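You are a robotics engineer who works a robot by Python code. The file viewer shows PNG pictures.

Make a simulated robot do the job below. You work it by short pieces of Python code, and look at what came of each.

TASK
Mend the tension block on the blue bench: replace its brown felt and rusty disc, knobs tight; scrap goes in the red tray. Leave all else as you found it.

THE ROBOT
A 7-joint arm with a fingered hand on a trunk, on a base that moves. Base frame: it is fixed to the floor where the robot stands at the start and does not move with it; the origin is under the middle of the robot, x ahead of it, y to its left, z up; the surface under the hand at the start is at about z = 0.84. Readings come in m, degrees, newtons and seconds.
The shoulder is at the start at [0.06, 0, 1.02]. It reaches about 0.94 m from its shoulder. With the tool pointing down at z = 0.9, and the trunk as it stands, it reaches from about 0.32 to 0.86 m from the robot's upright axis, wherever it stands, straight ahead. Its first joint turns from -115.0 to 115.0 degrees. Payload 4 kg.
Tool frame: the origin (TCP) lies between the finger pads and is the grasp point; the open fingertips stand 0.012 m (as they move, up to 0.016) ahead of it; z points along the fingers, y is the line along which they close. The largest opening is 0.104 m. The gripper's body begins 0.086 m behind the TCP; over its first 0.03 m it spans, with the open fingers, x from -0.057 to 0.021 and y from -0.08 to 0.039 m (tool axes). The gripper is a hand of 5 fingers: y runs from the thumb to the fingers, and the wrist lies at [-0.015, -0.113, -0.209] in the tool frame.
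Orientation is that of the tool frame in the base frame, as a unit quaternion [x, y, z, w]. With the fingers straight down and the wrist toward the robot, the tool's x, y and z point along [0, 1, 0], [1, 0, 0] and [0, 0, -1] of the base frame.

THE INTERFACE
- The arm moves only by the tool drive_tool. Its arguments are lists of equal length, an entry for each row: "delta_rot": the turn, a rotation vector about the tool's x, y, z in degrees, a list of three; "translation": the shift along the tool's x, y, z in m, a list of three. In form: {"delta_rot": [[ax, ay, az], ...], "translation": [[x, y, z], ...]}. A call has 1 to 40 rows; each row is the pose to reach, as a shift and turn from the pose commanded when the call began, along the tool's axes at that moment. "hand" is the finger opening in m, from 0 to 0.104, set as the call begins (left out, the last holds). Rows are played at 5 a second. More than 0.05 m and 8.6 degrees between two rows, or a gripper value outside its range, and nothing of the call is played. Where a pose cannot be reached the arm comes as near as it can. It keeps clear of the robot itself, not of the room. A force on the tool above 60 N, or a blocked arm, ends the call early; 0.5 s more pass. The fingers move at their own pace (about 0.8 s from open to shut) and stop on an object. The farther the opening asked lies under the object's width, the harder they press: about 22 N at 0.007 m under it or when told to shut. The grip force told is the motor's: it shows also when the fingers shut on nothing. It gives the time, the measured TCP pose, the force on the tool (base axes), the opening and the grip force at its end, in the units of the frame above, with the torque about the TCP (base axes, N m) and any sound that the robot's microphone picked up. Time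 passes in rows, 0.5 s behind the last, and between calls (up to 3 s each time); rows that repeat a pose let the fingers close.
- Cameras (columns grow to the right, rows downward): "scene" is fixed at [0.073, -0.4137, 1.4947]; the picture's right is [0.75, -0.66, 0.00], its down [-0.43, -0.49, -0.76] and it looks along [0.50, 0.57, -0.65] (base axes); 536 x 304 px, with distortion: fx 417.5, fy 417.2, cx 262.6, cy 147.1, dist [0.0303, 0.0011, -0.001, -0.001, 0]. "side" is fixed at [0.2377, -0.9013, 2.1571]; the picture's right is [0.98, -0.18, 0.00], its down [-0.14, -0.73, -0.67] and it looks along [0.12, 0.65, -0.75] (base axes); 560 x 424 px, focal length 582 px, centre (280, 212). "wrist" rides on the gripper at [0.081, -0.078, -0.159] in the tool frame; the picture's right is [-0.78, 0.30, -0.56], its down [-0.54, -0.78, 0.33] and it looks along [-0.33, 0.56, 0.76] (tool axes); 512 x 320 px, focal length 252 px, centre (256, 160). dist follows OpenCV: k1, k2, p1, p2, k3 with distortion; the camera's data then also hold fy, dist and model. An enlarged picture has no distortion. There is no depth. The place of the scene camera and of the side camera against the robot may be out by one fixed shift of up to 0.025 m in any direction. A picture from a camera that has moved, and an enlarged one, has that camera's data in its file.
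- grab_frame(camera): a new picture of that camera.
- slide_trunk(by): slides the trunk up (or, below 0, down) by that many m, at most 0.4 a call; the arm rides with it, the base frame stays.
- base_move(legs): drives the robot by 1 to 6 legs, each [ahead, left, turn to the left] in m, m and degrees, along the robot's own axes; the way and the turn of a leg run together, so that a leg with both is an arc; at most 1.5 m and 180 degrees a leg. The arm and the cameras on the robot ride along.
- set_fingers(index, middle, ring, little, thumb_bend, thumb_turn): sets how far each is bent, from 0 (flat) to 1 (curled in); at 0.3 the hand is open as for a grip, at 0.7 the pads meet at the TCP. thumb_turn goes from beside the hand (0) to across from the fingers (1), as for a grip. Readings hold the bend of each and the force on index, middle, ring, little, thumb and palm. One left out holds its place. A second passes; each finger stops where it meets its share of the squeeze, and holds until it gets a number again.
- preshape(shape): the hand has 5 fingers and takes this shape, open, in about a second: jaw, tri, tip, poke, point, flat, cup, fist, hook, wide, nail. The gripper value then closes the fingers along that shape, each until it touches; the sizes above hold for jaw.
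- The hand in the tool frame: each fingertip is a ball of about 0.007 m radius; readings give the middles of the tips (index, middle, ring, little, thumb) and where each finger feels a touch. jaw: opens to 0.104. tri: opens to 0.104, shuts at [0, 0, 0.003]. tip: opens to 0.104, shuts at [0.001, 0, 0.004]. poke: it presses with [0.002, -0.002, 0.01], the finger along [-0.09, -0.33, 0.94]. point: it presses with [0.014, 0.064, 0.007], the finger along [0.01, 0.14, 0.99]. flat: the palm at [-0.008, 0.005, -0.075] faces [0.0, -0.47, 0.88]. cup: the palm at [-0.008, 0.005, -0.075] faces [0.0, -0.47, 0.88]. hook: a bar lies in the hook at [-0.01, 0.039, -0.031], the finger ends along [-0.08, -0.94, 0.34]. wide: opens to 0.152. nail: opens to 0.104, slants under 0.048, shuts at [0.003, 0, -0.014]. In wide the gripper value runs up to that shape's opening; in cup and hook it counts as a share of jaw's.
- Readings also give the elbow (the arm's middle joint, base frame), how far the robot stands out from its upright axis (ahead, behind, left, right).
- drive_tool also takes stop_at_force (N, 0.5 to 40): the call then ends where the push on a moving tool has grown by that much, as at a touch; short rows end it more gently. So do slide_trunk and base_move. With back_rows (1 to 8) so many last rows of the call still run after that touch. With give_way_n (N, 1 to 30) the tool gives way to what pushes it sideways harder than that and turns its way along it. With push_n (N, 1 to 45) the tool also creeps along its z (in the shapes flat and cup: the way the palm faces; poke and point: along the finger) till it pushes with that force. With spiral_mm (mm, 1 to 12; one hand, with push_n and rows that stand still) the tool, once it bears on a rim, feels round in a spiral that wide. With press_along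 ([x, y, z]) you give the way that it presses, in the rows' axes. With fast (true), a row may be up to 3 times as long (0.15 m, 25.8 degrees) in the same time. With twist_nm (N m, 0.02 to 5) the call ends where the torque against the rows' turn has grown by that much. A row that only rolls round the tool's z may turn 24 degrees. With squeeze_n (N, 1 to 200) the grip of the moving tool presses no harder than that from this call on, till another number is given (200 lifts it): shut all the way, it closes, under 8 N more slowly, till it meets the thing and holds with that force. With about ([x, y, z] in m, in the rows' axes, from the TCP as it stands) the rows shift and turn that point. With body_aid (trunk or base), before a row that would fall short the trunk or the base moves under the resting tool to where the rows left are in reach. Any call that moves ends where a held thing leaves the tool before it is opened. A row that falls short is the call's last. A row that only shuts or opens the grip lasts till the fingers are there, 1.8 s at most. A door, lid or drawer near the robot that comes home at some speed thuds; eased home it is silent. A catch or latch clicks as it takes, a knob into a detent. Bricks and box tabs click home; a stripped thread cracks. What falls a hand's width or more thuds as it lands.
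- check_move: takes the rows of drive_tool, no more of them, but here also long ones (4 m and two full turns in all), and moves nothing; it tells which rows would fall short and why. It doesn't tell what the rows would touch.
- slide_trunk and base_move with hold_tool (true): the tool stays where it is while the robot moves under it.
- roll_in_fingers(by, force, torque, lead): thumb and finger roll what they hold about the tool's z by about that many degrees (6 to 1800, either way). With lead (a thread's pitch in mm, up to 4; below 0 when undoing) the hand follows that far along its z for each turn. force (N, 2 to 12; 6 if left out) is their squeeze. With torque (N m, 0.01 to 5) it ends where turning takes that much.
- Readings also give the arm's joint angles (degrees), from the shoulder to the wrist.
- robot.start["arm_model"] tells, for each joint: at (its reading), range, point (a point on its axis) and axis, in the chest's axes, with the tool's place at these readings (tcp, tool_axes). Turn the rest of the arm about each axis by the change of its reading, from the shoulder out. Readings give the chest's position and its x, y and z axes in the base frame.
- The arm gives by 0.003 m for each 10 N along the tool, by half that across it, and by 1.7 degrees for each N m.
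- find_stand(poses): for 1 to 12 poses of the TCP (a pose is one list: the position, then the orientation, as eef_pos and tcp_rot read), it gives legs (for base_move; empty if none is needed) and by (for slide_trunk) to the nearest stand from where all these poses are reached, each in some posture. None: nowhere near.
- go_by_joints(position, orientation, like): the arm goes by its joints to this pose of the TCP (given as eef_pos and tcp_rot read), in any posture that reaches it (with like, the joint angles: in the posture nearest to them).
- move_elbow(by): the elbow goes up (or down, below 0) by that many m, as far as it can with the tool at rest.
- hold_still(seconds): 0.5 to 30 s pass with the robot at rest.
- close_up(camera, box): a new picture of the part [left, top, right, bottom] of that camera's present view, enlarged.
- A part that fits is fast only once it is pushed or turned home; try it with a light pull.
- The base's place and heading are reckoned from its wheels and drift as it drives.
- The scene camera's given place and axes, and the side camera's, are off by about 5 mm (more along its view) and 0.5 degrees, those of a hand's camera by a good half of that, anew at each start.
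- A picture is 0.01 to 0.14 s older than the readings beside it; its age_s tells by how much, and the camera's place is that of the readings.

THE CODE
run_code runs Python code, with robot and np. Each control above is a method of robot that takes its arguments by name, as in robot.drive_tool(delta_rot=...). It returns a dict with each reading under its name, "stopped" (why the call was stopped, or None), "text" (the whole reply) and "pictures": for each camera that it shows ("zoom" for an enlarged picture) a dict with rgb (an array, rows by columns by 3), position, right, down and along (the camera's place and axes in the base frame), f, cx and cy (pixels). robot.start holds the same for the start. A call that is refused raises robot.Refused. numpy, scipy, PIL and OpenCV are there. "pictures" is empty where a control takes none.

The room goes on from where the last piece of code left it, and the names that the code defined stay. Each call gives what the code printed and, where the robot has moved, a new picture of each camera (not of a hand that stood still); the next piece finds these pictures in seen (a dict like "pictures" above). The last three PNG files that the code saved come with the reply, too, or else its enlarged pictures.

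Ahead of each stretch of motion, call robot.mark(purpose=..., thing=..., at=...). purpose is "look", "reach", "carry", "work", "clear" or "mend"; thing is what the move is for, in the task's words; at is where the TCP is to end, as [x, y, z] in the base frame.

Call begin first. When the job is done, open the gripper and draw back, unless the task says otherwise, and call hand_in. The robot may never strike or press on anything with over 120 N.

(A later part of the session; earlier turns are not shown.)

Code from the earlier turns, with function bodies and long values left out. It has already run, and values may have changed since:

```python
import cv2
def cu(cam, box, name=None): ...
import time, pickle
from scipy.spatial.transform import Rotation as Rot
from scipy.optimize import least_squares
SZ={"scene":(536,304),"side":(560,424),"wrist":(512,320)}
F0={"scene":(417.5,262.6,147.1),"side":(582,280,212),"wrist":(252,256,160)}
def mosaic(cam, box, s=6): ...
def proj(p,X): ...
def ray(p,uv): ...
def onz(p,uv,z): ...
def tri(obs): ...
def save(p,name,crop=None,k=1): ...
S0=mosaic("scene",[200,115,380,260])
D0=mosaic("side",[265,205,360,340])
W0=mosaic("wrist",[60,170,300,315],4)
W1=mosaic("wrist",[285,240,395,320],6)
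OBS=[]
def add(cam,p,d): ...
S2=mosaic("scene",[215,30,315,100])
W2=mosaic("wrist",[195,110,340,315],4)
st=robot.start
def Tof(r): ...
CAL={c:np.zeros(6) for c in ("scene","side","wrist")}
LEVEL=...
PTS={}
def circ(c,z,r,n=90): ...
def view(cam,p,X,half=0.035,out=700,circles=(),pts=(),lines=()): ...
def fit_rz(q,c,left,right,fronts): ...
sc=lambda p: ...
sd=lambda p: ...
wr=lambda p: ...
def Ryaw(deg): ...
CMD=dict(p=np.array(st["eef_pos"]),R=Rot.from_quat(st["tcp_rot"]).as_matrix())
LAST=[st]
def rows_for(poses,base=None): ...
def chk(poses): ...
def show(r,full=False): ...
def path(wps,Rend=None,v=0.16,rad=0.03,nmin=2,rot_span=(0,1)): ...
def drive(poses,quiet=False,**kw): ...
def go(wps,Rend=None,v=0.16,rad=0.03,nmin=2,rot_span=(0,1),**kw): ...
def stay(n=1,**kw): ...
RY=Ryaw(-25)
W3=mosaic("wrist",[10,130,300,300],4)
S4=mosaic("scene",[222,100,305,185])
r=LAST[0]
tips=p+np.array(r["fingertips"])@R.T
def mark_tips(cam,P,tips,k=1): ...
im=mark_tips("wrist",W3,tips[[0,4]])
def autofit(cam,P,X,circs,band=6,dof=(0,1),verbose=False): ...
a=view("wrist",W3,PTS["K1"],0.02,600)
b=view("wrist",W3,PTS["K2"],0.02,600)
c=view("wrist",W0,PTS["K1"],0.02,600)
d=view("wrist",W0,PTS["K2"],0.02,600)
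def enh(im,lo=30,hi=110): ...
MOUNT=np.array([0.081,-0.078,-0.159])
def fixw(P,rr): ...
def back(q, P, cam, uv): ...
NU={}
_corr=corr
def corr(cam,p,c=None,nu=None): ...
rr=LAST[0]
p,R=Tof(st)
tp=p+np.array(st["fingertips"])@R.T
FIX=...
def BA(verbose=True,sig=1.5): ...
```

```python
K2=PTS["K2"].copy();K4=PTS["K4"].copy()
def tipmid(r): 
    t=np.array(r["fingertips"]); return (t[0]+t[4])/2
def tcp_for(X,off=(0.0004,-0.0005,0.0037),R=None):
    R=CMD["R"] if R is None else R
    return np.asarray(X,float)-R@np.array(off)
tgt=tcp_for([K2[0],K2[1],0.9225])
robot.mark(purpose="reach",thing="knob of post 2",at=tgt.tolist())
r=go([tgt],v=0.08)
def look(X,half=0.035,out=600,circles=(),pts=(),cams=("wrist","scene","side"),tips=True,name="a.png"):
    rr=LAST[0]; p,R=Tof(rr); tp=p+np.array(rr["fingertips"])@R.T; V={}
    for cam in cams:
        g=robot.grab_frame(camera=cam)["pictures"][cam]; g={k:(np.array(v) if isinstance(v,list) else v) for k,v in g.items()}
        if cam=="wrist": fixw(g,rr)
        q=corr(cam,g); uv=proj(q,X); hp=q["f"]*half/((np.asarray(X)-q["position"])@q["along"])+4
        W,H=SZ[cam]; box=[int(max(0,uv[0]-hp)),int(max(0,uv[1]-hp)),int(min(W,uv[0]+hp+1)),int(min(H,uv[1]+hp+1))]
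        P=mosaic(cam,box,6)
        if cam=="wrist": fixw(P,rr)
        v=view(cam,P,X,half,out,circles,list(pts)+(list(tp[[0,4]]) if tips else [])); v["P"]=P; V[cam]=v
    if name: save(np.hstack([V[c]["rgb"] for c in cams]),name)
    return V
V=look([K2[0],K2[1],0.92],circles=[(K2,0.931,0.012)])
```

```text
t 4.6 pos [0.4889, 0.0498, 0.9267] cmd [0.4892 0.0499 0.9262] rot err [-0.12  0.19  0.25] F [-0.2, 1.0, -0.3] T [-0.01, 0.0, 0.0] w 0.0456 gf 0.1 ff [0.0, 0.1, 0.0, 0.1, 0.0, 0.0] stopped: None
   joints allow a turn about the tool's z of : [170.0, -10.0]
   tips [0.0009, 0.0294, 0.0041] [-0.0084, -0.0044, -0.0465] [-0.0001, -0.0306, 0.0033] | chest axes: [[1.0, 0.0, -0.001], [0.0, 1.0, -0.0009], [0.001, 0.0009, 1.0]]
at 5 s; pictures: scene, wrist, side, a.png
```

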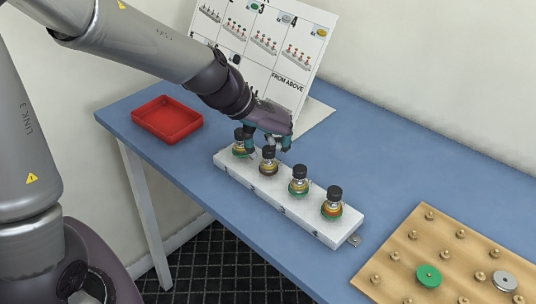

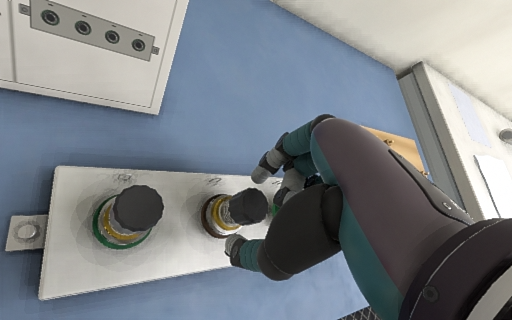

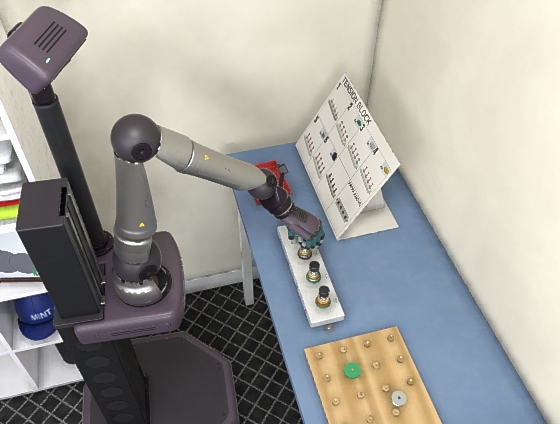

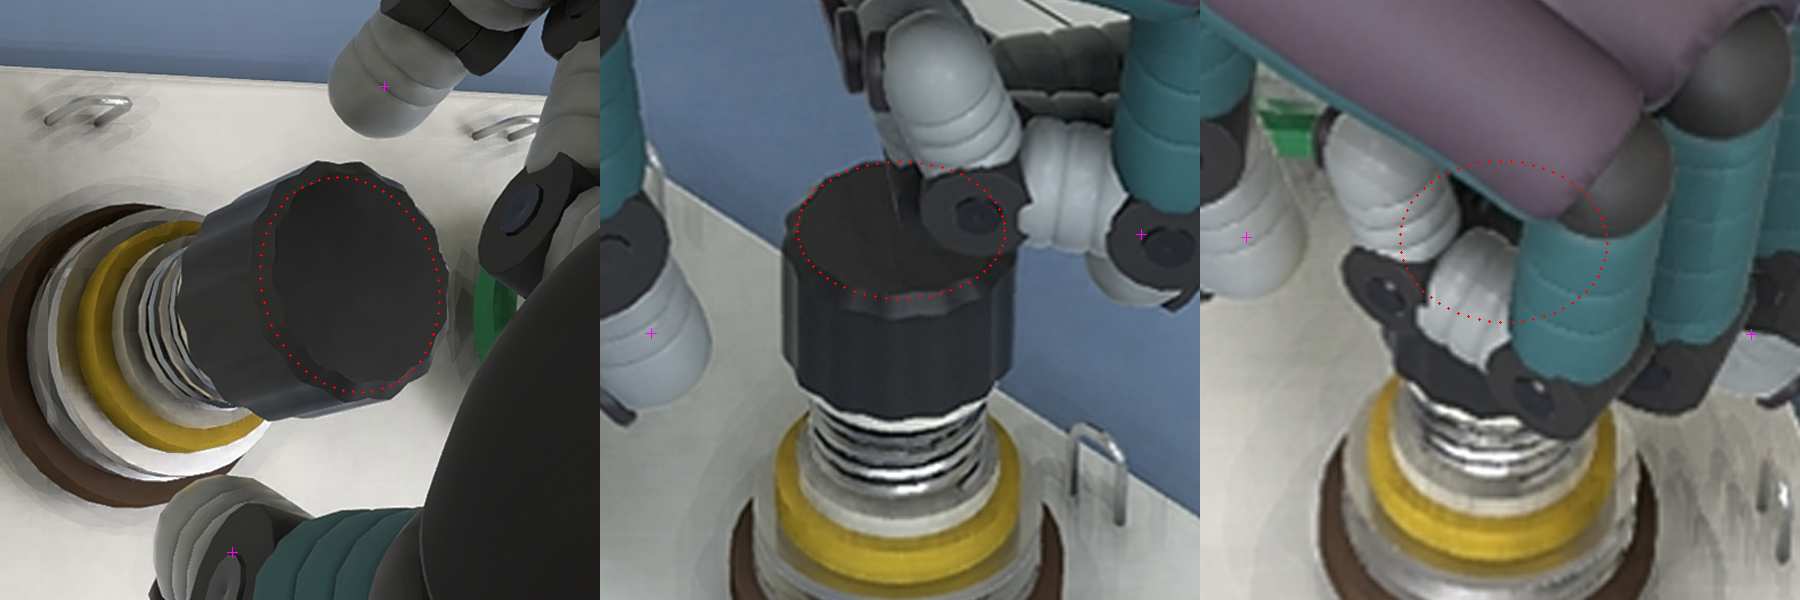

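```python
robot.mark(purpose="work",thing="knob of post 2",at=CMD["p"].tolist())
r=robot.roll_in_fingers(by=-360,force=8,lead=-1.25); show(r,True)
V=look([K2[0],K2[1],0.92],circles=[(K2,0.931,0.012),(K2,0.913,0.0135)])
```

```text
time_s: 65.8
eef_pos: [0.4897, 0.051, 0.9282]
tcp_rot: [0.886, -0.463, -0.005, 0.005]
contact_force: [-0.3, -0.1, -0.7]
mean force: [-0.3, -0.29, -0.08]
torque: [0.03, -0.05, 0.02]
width: 0.0272
grasp_force: 0.1
shape: tip
bend: [0.57, 0.93, 0.96, 0.96, 0.59, 1.0]
finger forces: [0.1, 0.1, 0.0, 0.0, 0.0, 0.0]
fingertips: [[-0.0011, 0.0225, 0.005], [-0.008, -0.0041, -0.048], [-0.025, -0.007, -0.0554], [-0.0357, -0.0078, -0.0622], [0.0, -0.0226, 0.0027]]
joint angles: [-32.1, 41.4, -28.7, 78.3, 0.5, 97.6, 149.1]
elbow: [0.2587, 0.1226, 1.284]
trunk travel left (down, up): [-0.6, 0.39]
robot x, y, heading: [-0.0012, -0.001, 0.1]
stands out: [0.635, 0.276, 0.276, 0.276]
chest position: [0.001, 0.0017, 1.0204]
chest axes: [[1.0, 0.0, -0.0016], [0.0, 1.0, -0.0012], [0.0016, 0.0012, 1.0]]
fingers rolled: -360.0
strokes: 6
at 66 s; pictures: scene, wrist, side, a.png
```

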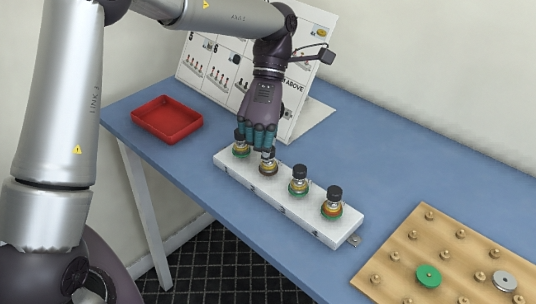

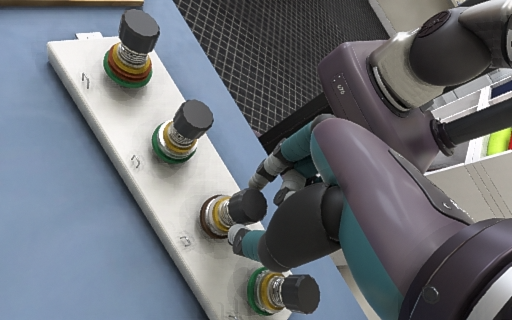

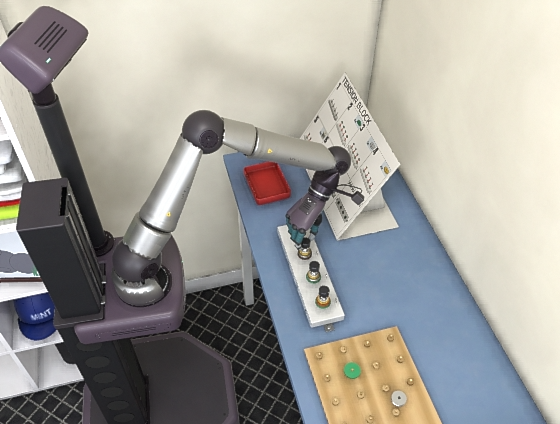

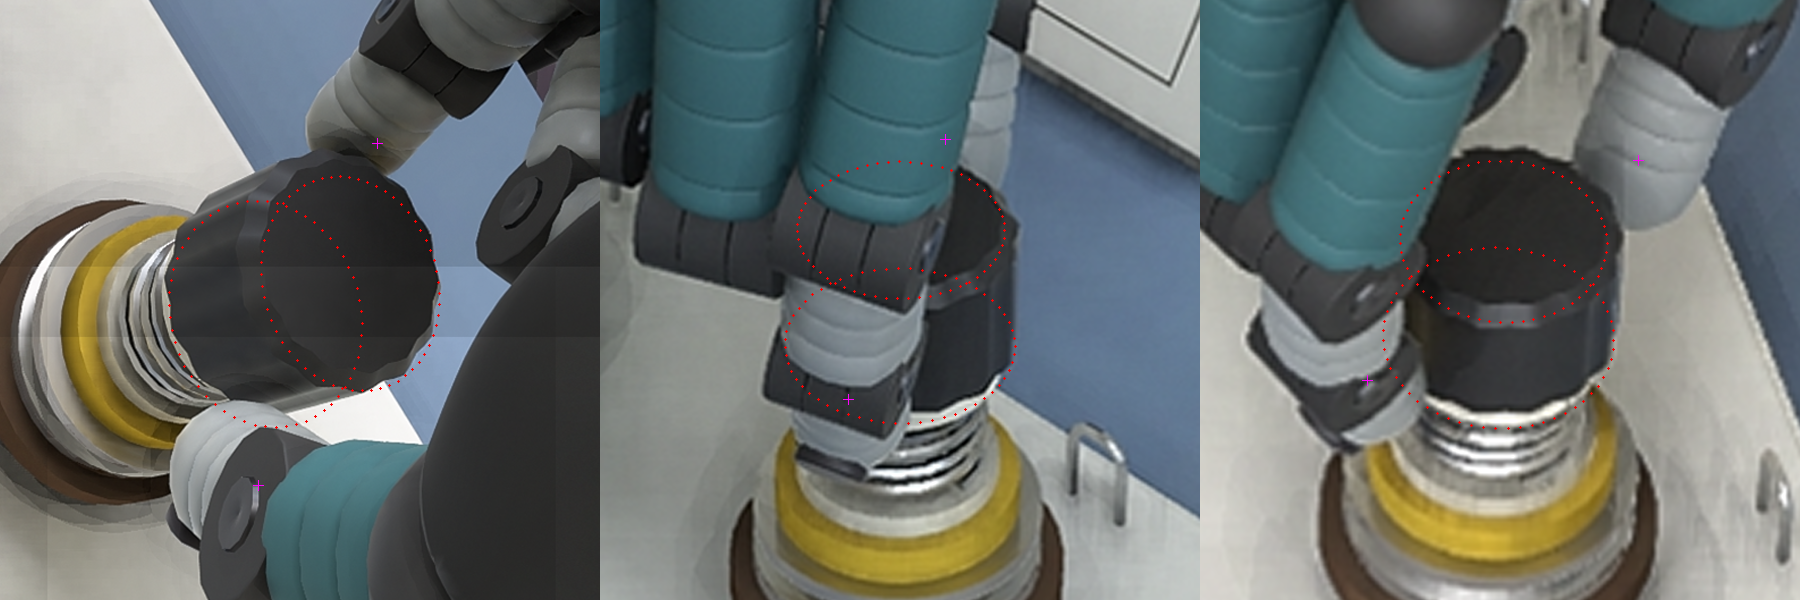

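```python
CMD["p"],CMD["R"]=Tof(LAST[0])
def yaw_of(R): return np.degrees(np.arctan2(R[1,1],R[0,1]))
print("yaw",yaw_of(CMD["R"]))
Sx=mosaic("scene",[200,115,380,260]); Dx=mosaic("side",[265,205,360,340])
a0=view("side",D0,[K2[0],K2[1],0.915],0.025,600); a1=view("side",Dx,[K2[0],K2[1],0.915],0.025,600)
b0=view("scene",S0,[K2[0],K2[1],0.915],0.025,600); b1=view("scene",Sx,[K2[0],K2[1],0.915],0.025,600)
save(np.vstack([np.hstack([a0["rgb"],a1["rgb"]]),np.hstack([b0["rgb"],b1["rgb"]])]),"a.png")
d=np.abs(Sx["rgb"].astype(int)-S0["rgb"].astype(int)).astype(np.uint8)
save(np.clip(d.astype(int)*3,0,255).astype(np.uint8),"b.png")
d=np.abs(seen["side"]["rgb"].astype(int)-st["pictures"]["side"]["rgb"].astype(int))
save(np.clip(d*3,0,255).astype(np.uint8),"c.png",k=2)
```

```text
yaw -145.17910220045368
at 66 s; pictures: a.png, b.png, c.png
```

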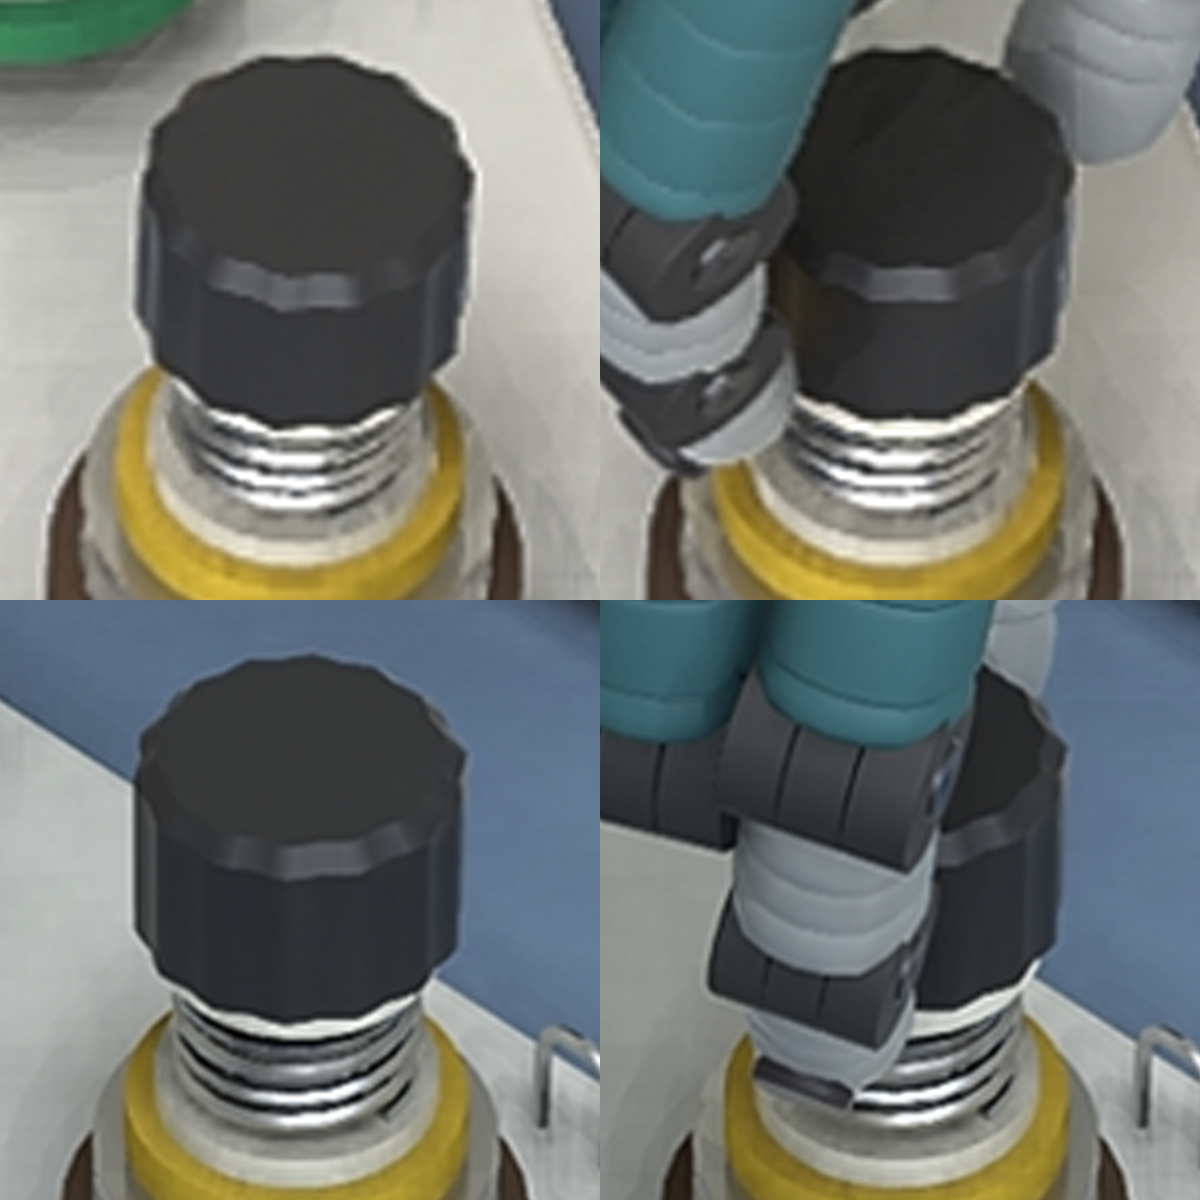

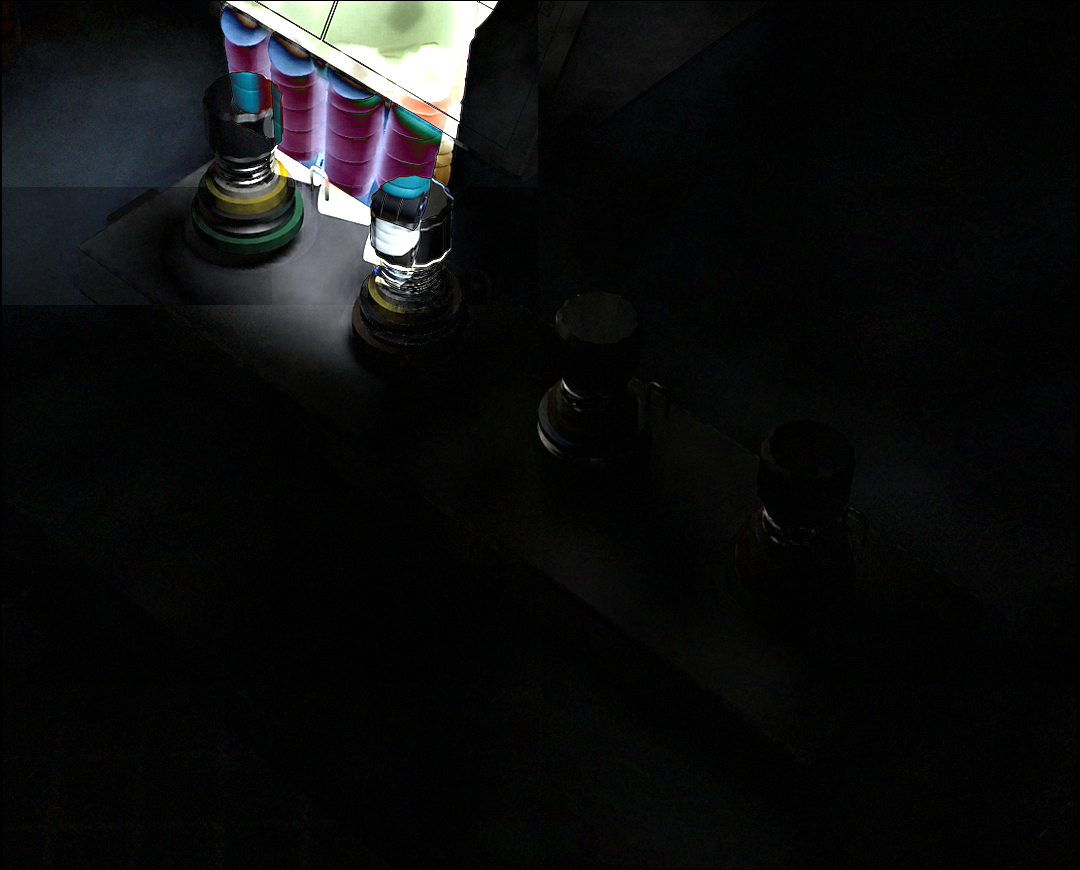

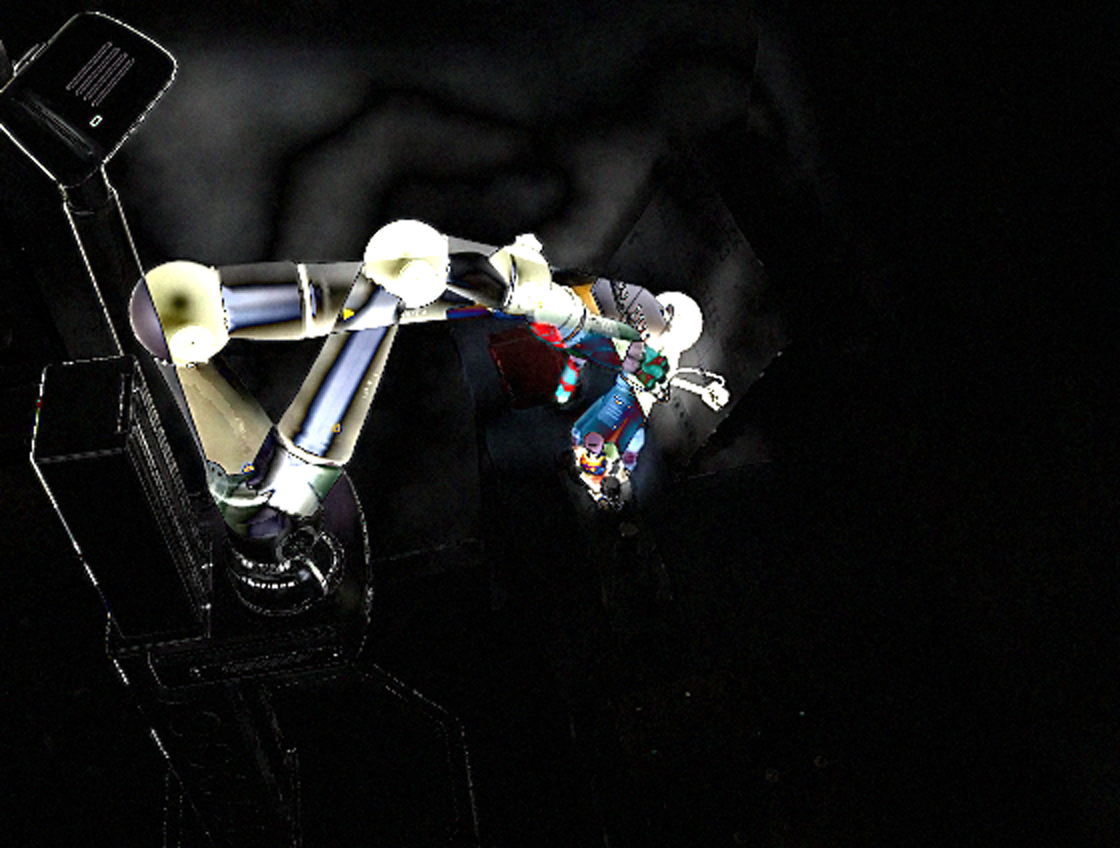

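```python
p0=CMD["p"].copy()
print(chk([(p0,Ryaw(y)) for y in np.arange(-135,61,10)]))
print(chk([(p0,Ryaw(y)) for y in np.arange(-135,-9,10)]))
# own FK model, to look at postures offline
AM=st["arm_model"]
def fk(q,chest=(0.001,0.0015,1.0202)):
    T=np.eye(4); pts=[]
    for i in range(7):
        a=np.array(AM["axis"][i]); a=a/np.linalg.norm(a); c=np.array(AM["point"][i])
        pts.append(T[:3,:3]@c+T[:3,3]+chest)
        M=np.eye(4); M[:3,:3]=Rot.from_rotvec(a*np.radians(q[i]-AM["at"][i])).as_matrix(); M[:3,3]=c-M[:3,:3]@c
        T=T@M
    return T[:3,:3]@np.array(AM["tcp"])+T[:3,3]+chest, T[:3,:3]@np.array(AM["tool_axes"]).T, pts
q=np.array(LAST[0]["joint angles"]); p_,R_,pts=fk(q); print(p_,LAST[0]["eef_pos"],np.degrees(Rot.from_matrix(R_@CMD["R"].T).as_rotvec()),np.round(pts,3))
def ik(p,R,q0):
    def res(q):
        a,b,_=fk(q); return np.r_[(a-p)*1000,np.degrees(Rot.from_matrix(b@R.T).as_rotvec())*3,(q-q0)*0.02]
    return least_squares(res,q0).x
for y in np.arange(-135,61,15):
    q=ik(p0,Ryaw(y),q); print(y,q.round(0))
# sheet corners
print("sheet top right",tri([(sc(dict(S2,f=417.5,cx=262.6,cy=147.1)),(338.5,16)),(sd(dict(D0,f=582,cx=280,cy=212)),(400,165))]))
```

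```text
would fall short: row 18, 19, 20 (row 18: joint 6, 7 at its end (1 is at the shoulder); short by 0.001 m and 126.0 degrees; another posture of the arm reaches the last pose; with body_aid the robot looks for a place from which the rows are in reach)
fingertips at the last pose, as now bent (base frame): [[0.502, 0.069, 0.923], [0.493, 0.043, 0.976], [0.505, 0.03, 0.984], [0.514, 0.023, 0.99], [0.476, 0.032, 0.925]]
every row is in reach
fingertips at the last pose, as now bent (base frame): [[0.511, 0.045, 0.923], [0.483, 0.044, 0.976], [0.476, 0.028, 0.984], [0.472, 0.018, 0.99], [0.467, 0.056, 0.925]]
[0.48798861 0.05138764 0.92952301] [0.4897, 0.051, 0.9282] [ 0.11350994 -0.20073782  0.06301555] [[6.000e-02 1.000e-03 9.200e-01]
 [6.000e-02 1.000e-03 1.020e+00]
 [1.190e-01 3.800e-02 1.099e+00]
 [2.560e-01 1.240e-01 1.283e+00]
 [3.580e-01 1.250e-01 1.237e+00]
 [5.750e-01 1.290e-01 1.138e+00]
 [5.390e-01 1.050e-01 1.082e+00]]
-135 [-34.  40. -28.  81.  -5.  93. 143.]
-120 [-36.  36. -26.  86. -12.  86. 135.]
-105 [-38.  32. -25.  92. -19.  79. 127.]
-90 [-40.  28. -23.  98. -26.  70. 119.]
-75 [-40.  24. -22. 104. -32.  61. 112.]
-60 [-40.  20. -21. 110. -39.  52. 104.]
-45 [-38.  16. -21. 115. -44.  42.  95.]
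-30 [-34.  12. -20. 119. -46.  31.  82.]
-15 [-27.  10. -16. 121. -41.  20.  61.]
0 [ -5.   9.   1. 122. -19.  13.  23.]
15 [ 31.  12.  35. 121.   7.  13. -20.]
30 [ 51.  19.  54. 118.  12.  19. -42.]
45 [ 57.  26.  61. 114.   9.  27. -56.]
60 [ 58.  33.  64. 109.   5.  37. -67.]
sheet top right (array([0.75057577, 0.12088783, 1.10343672]), [0.000969703918820348, 0.0009697039188200816])
at 66 s; pictures: scene, wrist, side
```

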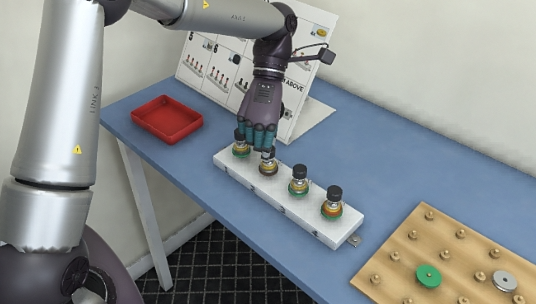

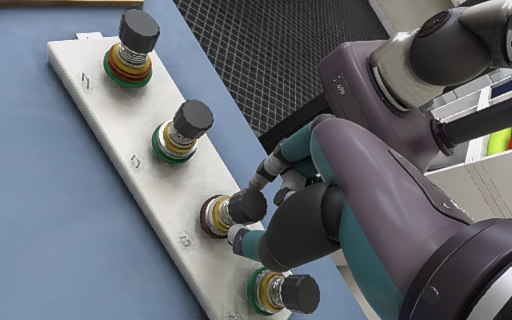

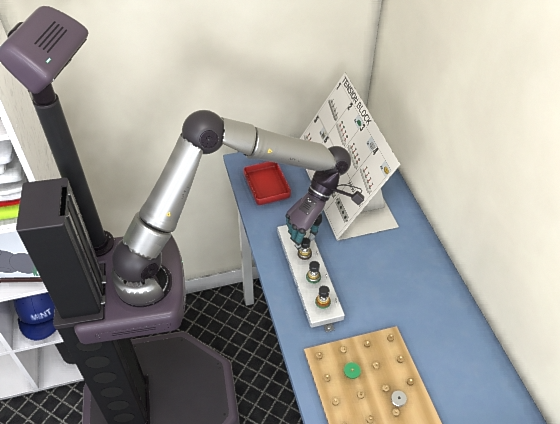

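```python
CMD["p"]=np.array([0.4892,0.0499,0.9275]); CMD["R"]=Ryaw(-145)
def turn_rows(y0,y1,c,z1,step=11,pre=1,post=0):
    n=int(np.ceil(abs(y1-y0)/step))+2
    w=np.ones(n); w[0]=w[-1]=0.35; w[1]=w[-2]=0.75; s=np.cumsum(w)/w.sum()
    p0=CMD["p"].copy(); p1=np.array([c[0],c[1],z1])
    return [(p0,CMD["R"])]*pre+[(p0+(p1-p0)*u,Ryaw(y0+(y1-y0)*u)) for u in s]+[(p1,Ryaw(y1))]*post
robot.mark(purpose="work",thing="knob of post 2",at=[K2[0],K2[1],0.928])
r=drive(turn_rows(-145,-25,K2,CMD["p"][2]+0.0004),hand=0.0,squeeze_n=8); print(r["joint angles"])
V=look([K2[0],K2[1],0.92],circles=[(K2,0.931,0.012),(K2,0.913,0.0135)])
```

```text
t 69.6 pos [0.4884, 0.0495, 0.9288] cmd [0.4889 0.0505 0.9279] rot err [-0.55  0.87  0.09] F [1.4, -3.2, -1.1] T [-0.05, -0.04, -0.02] w 0.0172 gf 7.6 ff [9.1, 0.1, 0.0, 0.0, 6.9, 0.0] stopped: None
   touch : [[-0.0001, 0.0129, 0.0057], None, None, None, [-0.0001, -0.0136, 0.0023]]
   joints allow a turn about the tool's z of : [170.0, -10.0]
   tips [0.0004, 0.0171, 0.0054] [-0.0081, -0.0014, -0.0577] [0.0001, -0.0182, 0.0041] | chest axes: [[1.0, 0.0, -0.0013], [0.0, 1.0, -0.0005], [0.0013, 0.0005, 1.0]]
[-33.1, 11.2, -19.8, 119.3, -43.9, 28.1, 74.5]
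at 70 s; pictures: scene, wrist, side, a.png
```

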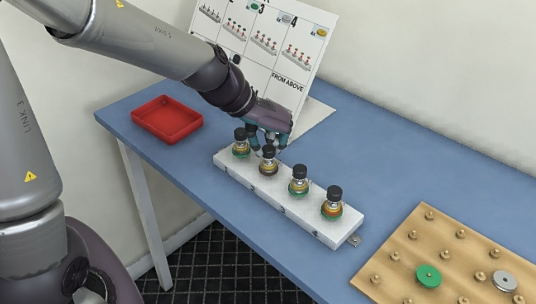

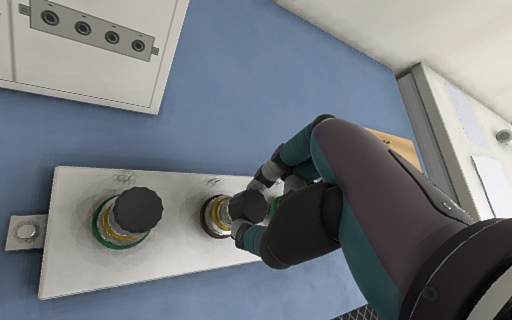

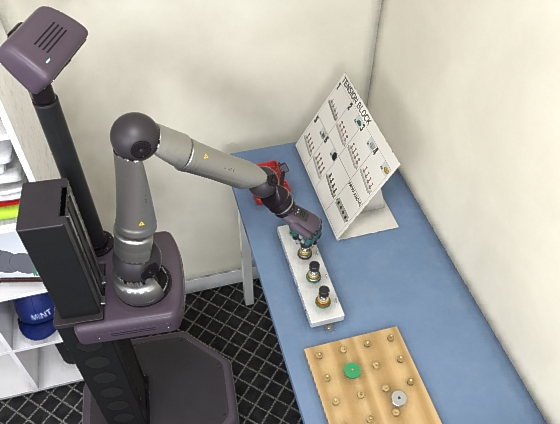

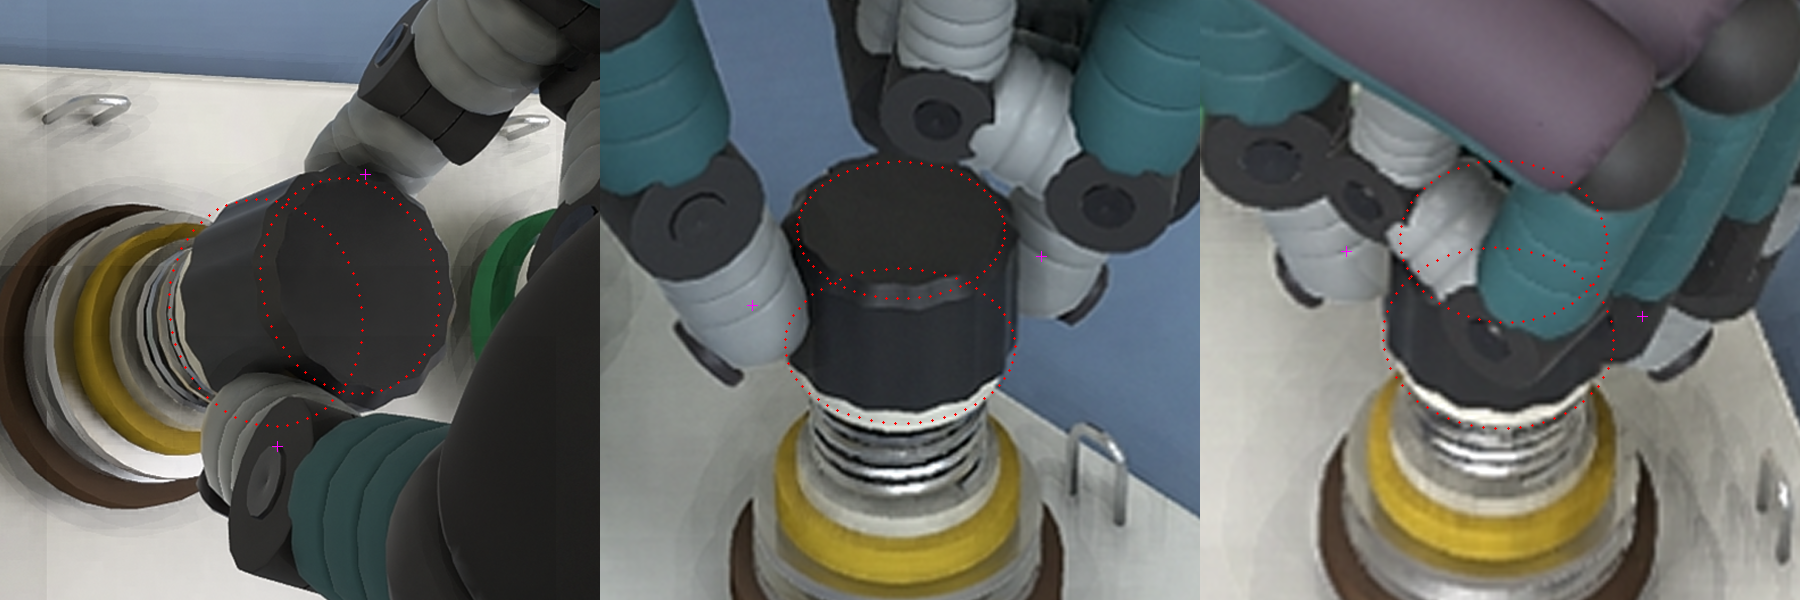

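```python
import re
def cm_tips(t,rot=(0,0,0)):
    r=robot.check_move(delta_rot=[list(rot)],translation=[list(map(float,t))])
    for k,v in r.items():
        if k.startswith("fingertips at"): return np.array(v)
    return np.array(eval(r["text"].split("(base frame):")[1].split("\n")[0].strip()))
def read_cmd(n=3,L=1.0):
    tips=np.array(LAST[0]["fingertips"]); A=[];B=[]
    rng=np.random.default_rng(1)
    ts=[np.array(t)*L+rng.uniform(-0.01,0.01,3) for t in ([1,0,0],[-1,0,0],[0,1,0],[0,-1,0],[0,0,1],[0,0,-1])]
    for t in ts:
        A.append(tips+t); B.append(cm_tips(t))
    A=np.vstack(A);B=np.vstack(B)
    R=Rot.align_vectors(B-B.mean(0),A-A.mean(0))[0].as_matrix(); p=B.mean(0)-R@A.mean(0)
    return p,R,np.abs(A@R.T+p-B).max()
t=time.time(); p,R,e=read_cmd(); print(time.time()-t,p.round(5),np.degrees(Rot.from_matrix(R@Ryaw(-25).T).as_rotvec()).round(2),e)
```

```text
7.418236970901489 [0.48838 0.05129 0.92867] [-0.2   0.74 -0.19] 0.001072675485400576
at 70 s; pictures: scene, wrist, side
```

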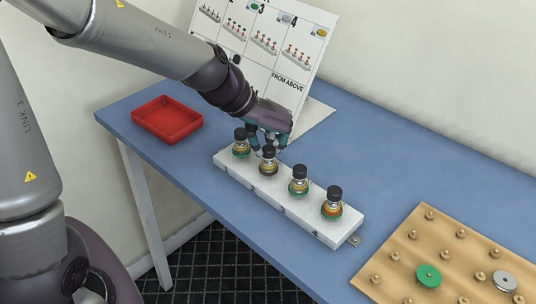

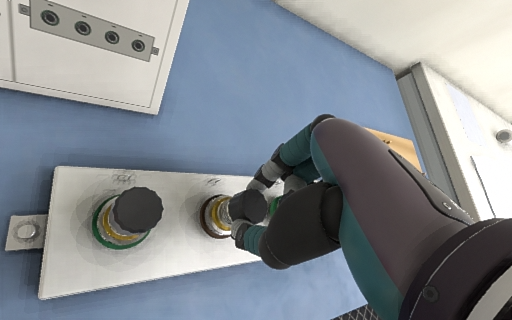

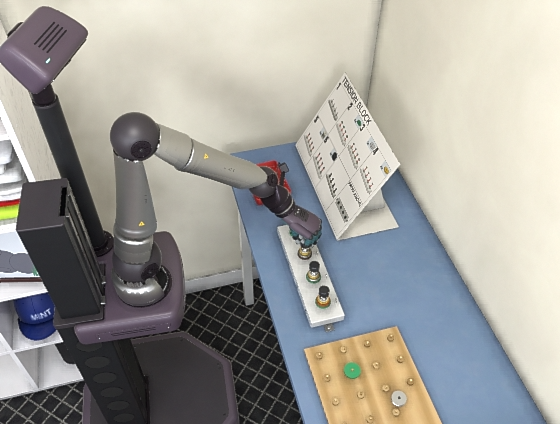

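```python
def sync():
    p,R,e=read_cmd(); CMD["p"],CMD["R"]=p,R; return p,R
CMD["p"],CMD["R"]=p,R
def scene_at(X,half=0.025,out=600,cam="scene"):
    q=corr(cam,S0 if cam=="scene" else D0); f0,cx0,cy0=F0[cam]; q=dict(q,f=f0,cx=cx0,cy=cy0)
    uv=proj(q,X); hp=f0*half/((np.asarray(X)-q["position"])@q["along"])+4
    P=mosaic(cam,[int(uv[0]-hp),int(uv[1]-hp),int(uv[0]+hp+1),int(uv[1]+hp+1)],6)
    return view(cam,P,X,half,out)
def knob_bottom(K,v=None):
    v=scene_at([K[0],K[1],0.915]) if v is None else v
    g=v["raw"].astype(np.float32).mean(2); az=np.arctan2(*(v["position"][:2]-K[:2])[::-1])
    zs=np.arange(0.922,0.905,-0.00005); out=[]
    for a in az+np.radians(np.linspace(-26,26,27)):
        X=np.stack([np.full_like(zs,K[0]+0.0133*np.cos(a)),np.full_like(zs,K[1]+0.0133*np.sin(a)),zs],1)
        uv=proj(v,X).astype(np.float32); s=cv2.remap(g,uv[:,0][None],uv[:,1][None],cv2.INTER_LINEAR)[0]
        i=np.argmax(s>115); out.append(zs[i])
    return float(np.mean(out))
KB0={k:knob_bottom(PTS[k],view("scene",S0,[PTS[k][0],PTS[k][1],0.915],0.025,600)) for k in("K1","K2","K3","K4")}
print(KB0, "now",knob_bottom(K2))
def undo_stroke(K,zg,pull=0.0015,sq=6):
    drive(turn_rows(yaw_of(CMD["R"]),-145,K,zg,step=17,pre=1),hand=0.040,quiet=True)
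    rows=turn_rows(-145,-25,K,zg+0.0003,step=12)
    pe=rows[-1][0]+[0,0,pull]
    rows[-1]=(rows[-1][0]+[0,0,pull/2],rows[-1][1]); rows+= [(pe,RY)]*3
    r=drive(rows,hand=0.0,squeeze_n=sq,quiet=True)
    kb=knob_bottom(K)
    print("t",r["time_s"],"pos",r["eef_pos"],"meanF",r.get("mean force"),"w",r["width"],"ff",r["finger forces"],"stopped",r["stopped"],"knob bottom",round(kb,5),"tips",r["fingertips"][0],r["fingertips"][4])
    return r,kb
r,kb=undo_stroke(K2,0.9278)
```

```text
{'K1': 0.9136444444444455, 'K2': 0.9133722222222233, 'K3': 0.9124925925925937, 'K4': 0.9120444444444457} now 0.914633333333334
t 77.5 pos [0.4901, 0.049, 0.9286] meanF [2.05, -3.6, -2.24] w 0.0205 ff [6.8, 0.1, 0.0, 0.0, 3.7, 0.1] stopped None knob bottom 0.91487 tips [-0.0004, 0.0174, 0.0055] [0.0003, -0.0193, 0.0029]
at 78 s; pictures: scene, wrist, side, 158_zoom.png, 161_zoom.png
```

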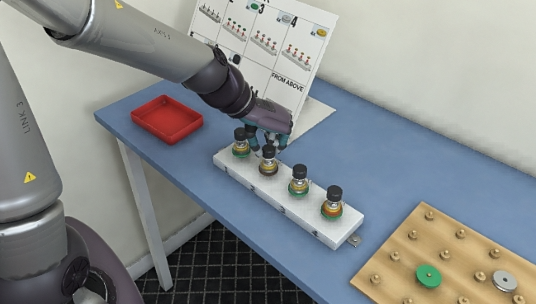

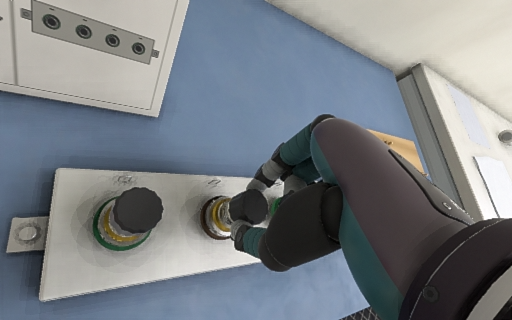

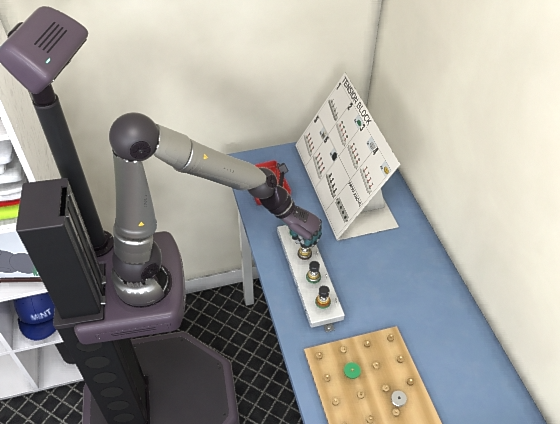

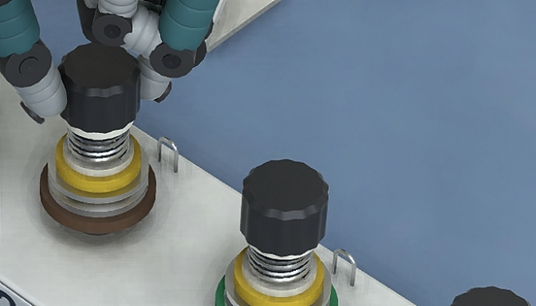

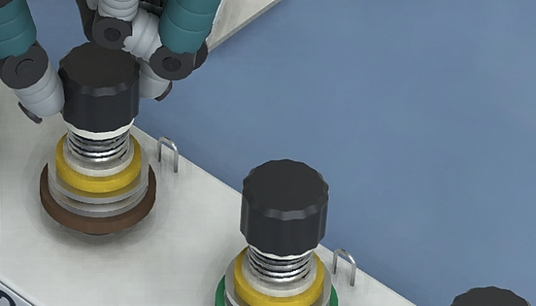

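```python
C2=np.array([0.4897,0.0500])
def undo_stroke(K,C,zg,pull=0.0015,sq=6):
    drive(turn_rows(yaw_of(CMD["R"]),-145,C,zg,step=17,pre=1),hand=0.040,quiet=True)
    rows=turn_rows(-145,-25,C,zg+0.0003,step=12)
    pe=rows[-1][0]+[0,0,pull]
    rows[-1]=(rows[-1][0]+[0,0,pull/2],rows[-1][1]); rows+= [(pe,RY)]*3
    r=drive(rows,hand=0.0,squeeze_n=sq,quiet=True)
    v=scene_at([K[0],K[1],0.915]); kb=knob_bottom(K,v); save(v,"a.png")
    print("t",r["time_s"],"pos",r["eef_pos"],"meanF",r.get("mean force"),"w",r["width"],"ff",r["finger forces"],"stopped",r["stopped"],"knob bottom",round(kb,5),"tips",r["fingertips"][0],r["fingertips"][4])
    return r,kb
for i in range(4):
    prev=kb
    r,kb=undo_stroke(K2,C2,kb+0.0131)
    if r["stopped"] or r["mean force"][2]>-1.0 or kb-prev>0.0008 or kb-prev<0.0001: break
```

```text
t 85.8 pos [0.4889, 0.0513, 0.9268] meanF [-0.02, 2.08, -1.2] w 0.0217 ff [4.5, 0.0, 0.0, 0.0, 6.3, 0.0] stopped None knob bottom 0.91497 tips [-0.0002, 0.0183, 0.0039] [0.0011, -0.0186, 0.0035]
t 93.3 pos [0.4906, 0.0499, 0.9297] meanF [0.21, -0.02, -0.98] w 0.0183 ff [3.4, 0.1, 0.0, 0.1, 3.9, 0.0] stopped None knob bottom 0.91499 tips [-0.0001, 0.017, 0.0053] [0.0009, -0.0202, 0.0035]
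at 93 s; pictures: scene, wrist, side, a.png
```

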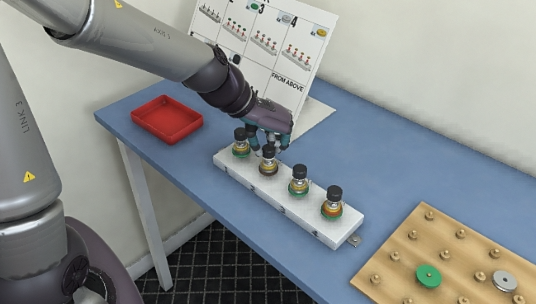

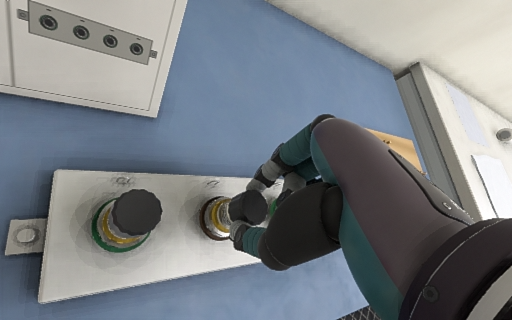

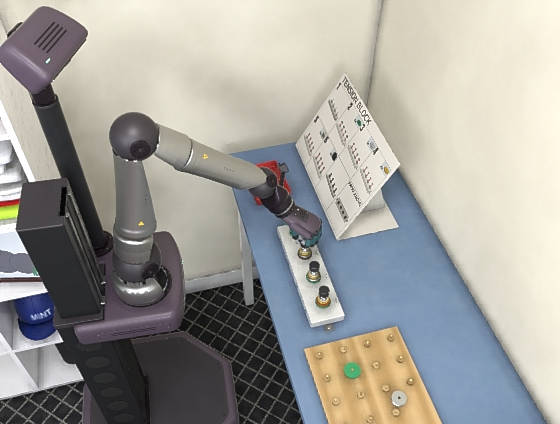

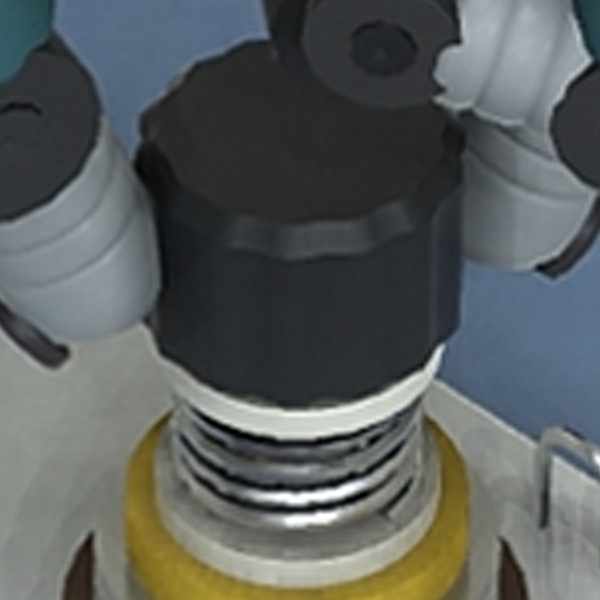

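```python
v=scene_at([K2[0],K2[1],0.915]); v0=view("scene",S0,[K2[0],K2[1],0.915],0.025,600)
def knob_prof(K,v,z0=0.940,z1=0.905,rad=0.0133,span=20):
    g=v["raw"].astype(np.float32).mean(2); az=np.arctan2(*(v["position"][:2]-K[:2])[::-1])
    zs=np.arange(z0,z1,-0.00005); S=[]
    for a in az+np.radians(np.linspace(-span,span,27)):
        X=np.stack([np.full_like(zs,K[0]+rad*np.cos(a)),np.full_like(zs,K[1]+rad*np.sin(a)),zs],1)
        uv=proj(v,X).astype(np.float32); S.append(cv2.remap(g,uv[:,0][None],uv[:,1][None],cv2.INTER_LINEAR)[0])
    return zs,np.mean(S,0)
from scipy.ndimage import gaussian_filter1d
def knob_top(K,v=None):
    v=scene_at([K[0],K[1],0.915]) if v is None else v
    zs,s=knob_prof(K,v,0.9385,0.924); d=np.gradient(gaussian_filter1d(s,5)); return float(zs[np.argmin(d)])
KT0={k:knob_top(PTS[k],view("scene",S0,[PTS[k][0],PTS[k][1],0.915],0.025,600)) for k in("K1","K2","K3","K4")}
print(KT0,knob_top(K2,v))
save(enh(np.hstack([v0["raw"],v["raw"]]),10,160),"a.png")
```

```text
{'K1': 0.929650000000001, 'K2': 0.929450000000001, 'K3': 0.9287000000000011, 'K4': 0.9281500000000011} 0.9317500000000007
at 93 s; pictures: a.png
```

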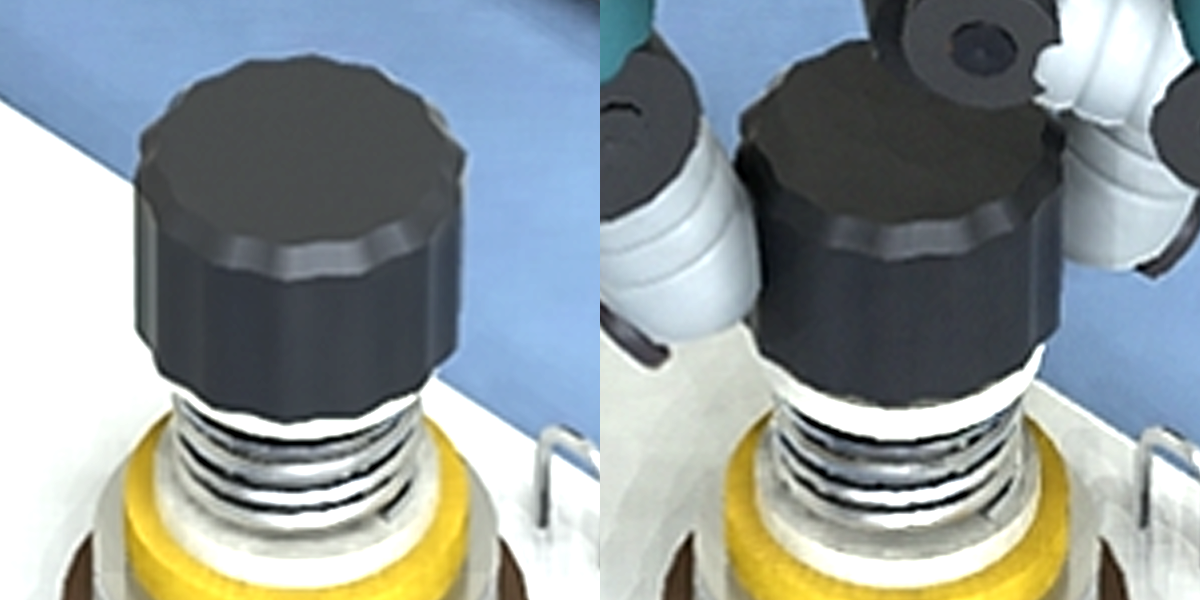

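```python
def undo_stroke(K,C,zg,pull=0.0015,sq=7):
    drive(turn_rows(yaw_of(CMD["R"]),-145,C,zg,step=18,pre=1),hand=0.040,quiet=True)
    rows=turn_rows(-145,-25,C,zg+0.0003,step=12)
    pe=rows[-1][0]+[0,0,pull]
    rows[-1]=(rows[-1][0]+[0,0,pull/2],rows[-1][1]); rows+= [(pe,RY)]*2
    r=drive(rows,hand=0.0,squeeze_n=sq,quiet=True)
    v=scene_at([K[0],K[1],0.915]); kb=knob_top(K,v); save(v,"a.png")
    print("t",r["time_s"],"pos",r["eef_pos"],"meanF",r.get("mean force"),"w",r["width"],"ff",r["finger forces"],"stopped",r["stopped"],"knob top",round(kb,5),"tips",r["fingertips"][0],r["fingertips"][4],[k for k in r if "sound" in k])
    return r,kb
kt=0.93175; C2=np.array([0.4895,0.0501])
for i in range(5):
    prev=kt
    r,kt=undo_stroke(K2,C2,kt-0.0029)
    if r["stopped"] or kt-prev>0.0007 or kt-prev<0.0001: break
```

```text
t 100.7 pos [0.4883, 0.0511, 0.929] meanF None w 0.0214 ff [5.8, 0.0, 0.0, 0.1, 6.6, 0.0] stopped None knob top 0.93205 tips [0.0003, 0.017, 0.0039] [-0.0001, -0.019, 0.0029] []
t 108.0 pos [0.4892, 0.0491, 0.9292] meanF None w 0.0221 ff [5.4, 0.1, 0.1, 0.0, 7.3, 0.0] stopped None knob top 0.9324 tips [-0.0002, 0.017, 0.0045] [0.001, -0.0184, 0.003] []
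t 115.2 pos [0.4895, 0.0514, 0.9299] meanF None w 0.022 ff [4.9, 0.0, 0.0, 0.0, 6.9, 0.0] stopped None knob top 0.9327 tips [-0.0005, 0.0181, 0.004] [0.0013, -0.0186, 0.0031] []
t 122.7 pos [0.4894, 0.0497, 0.9307] meanF None w 0.022 ff [5.4, 0.1, 0.0, 0.0, 7.9, 0.1] stopped None knob top 0.9331 tips [0.001, 0.0174, 0.0043] [0.0016, -0.0195, 0.0039] []
t 130.1 pos [0.4889, 0.051, 0.9304] meanF None w 0.0205 ff [5.4, 0.0, 0.0, 0.0, 5.9, 0.0] stopped None knob top 0.93335 tips [0.0004, 0.0172, 0.0042] [0.0024, -0.0189, 0.0033] []
at 130 s; pictures: scene, wrist, side, a.png
```

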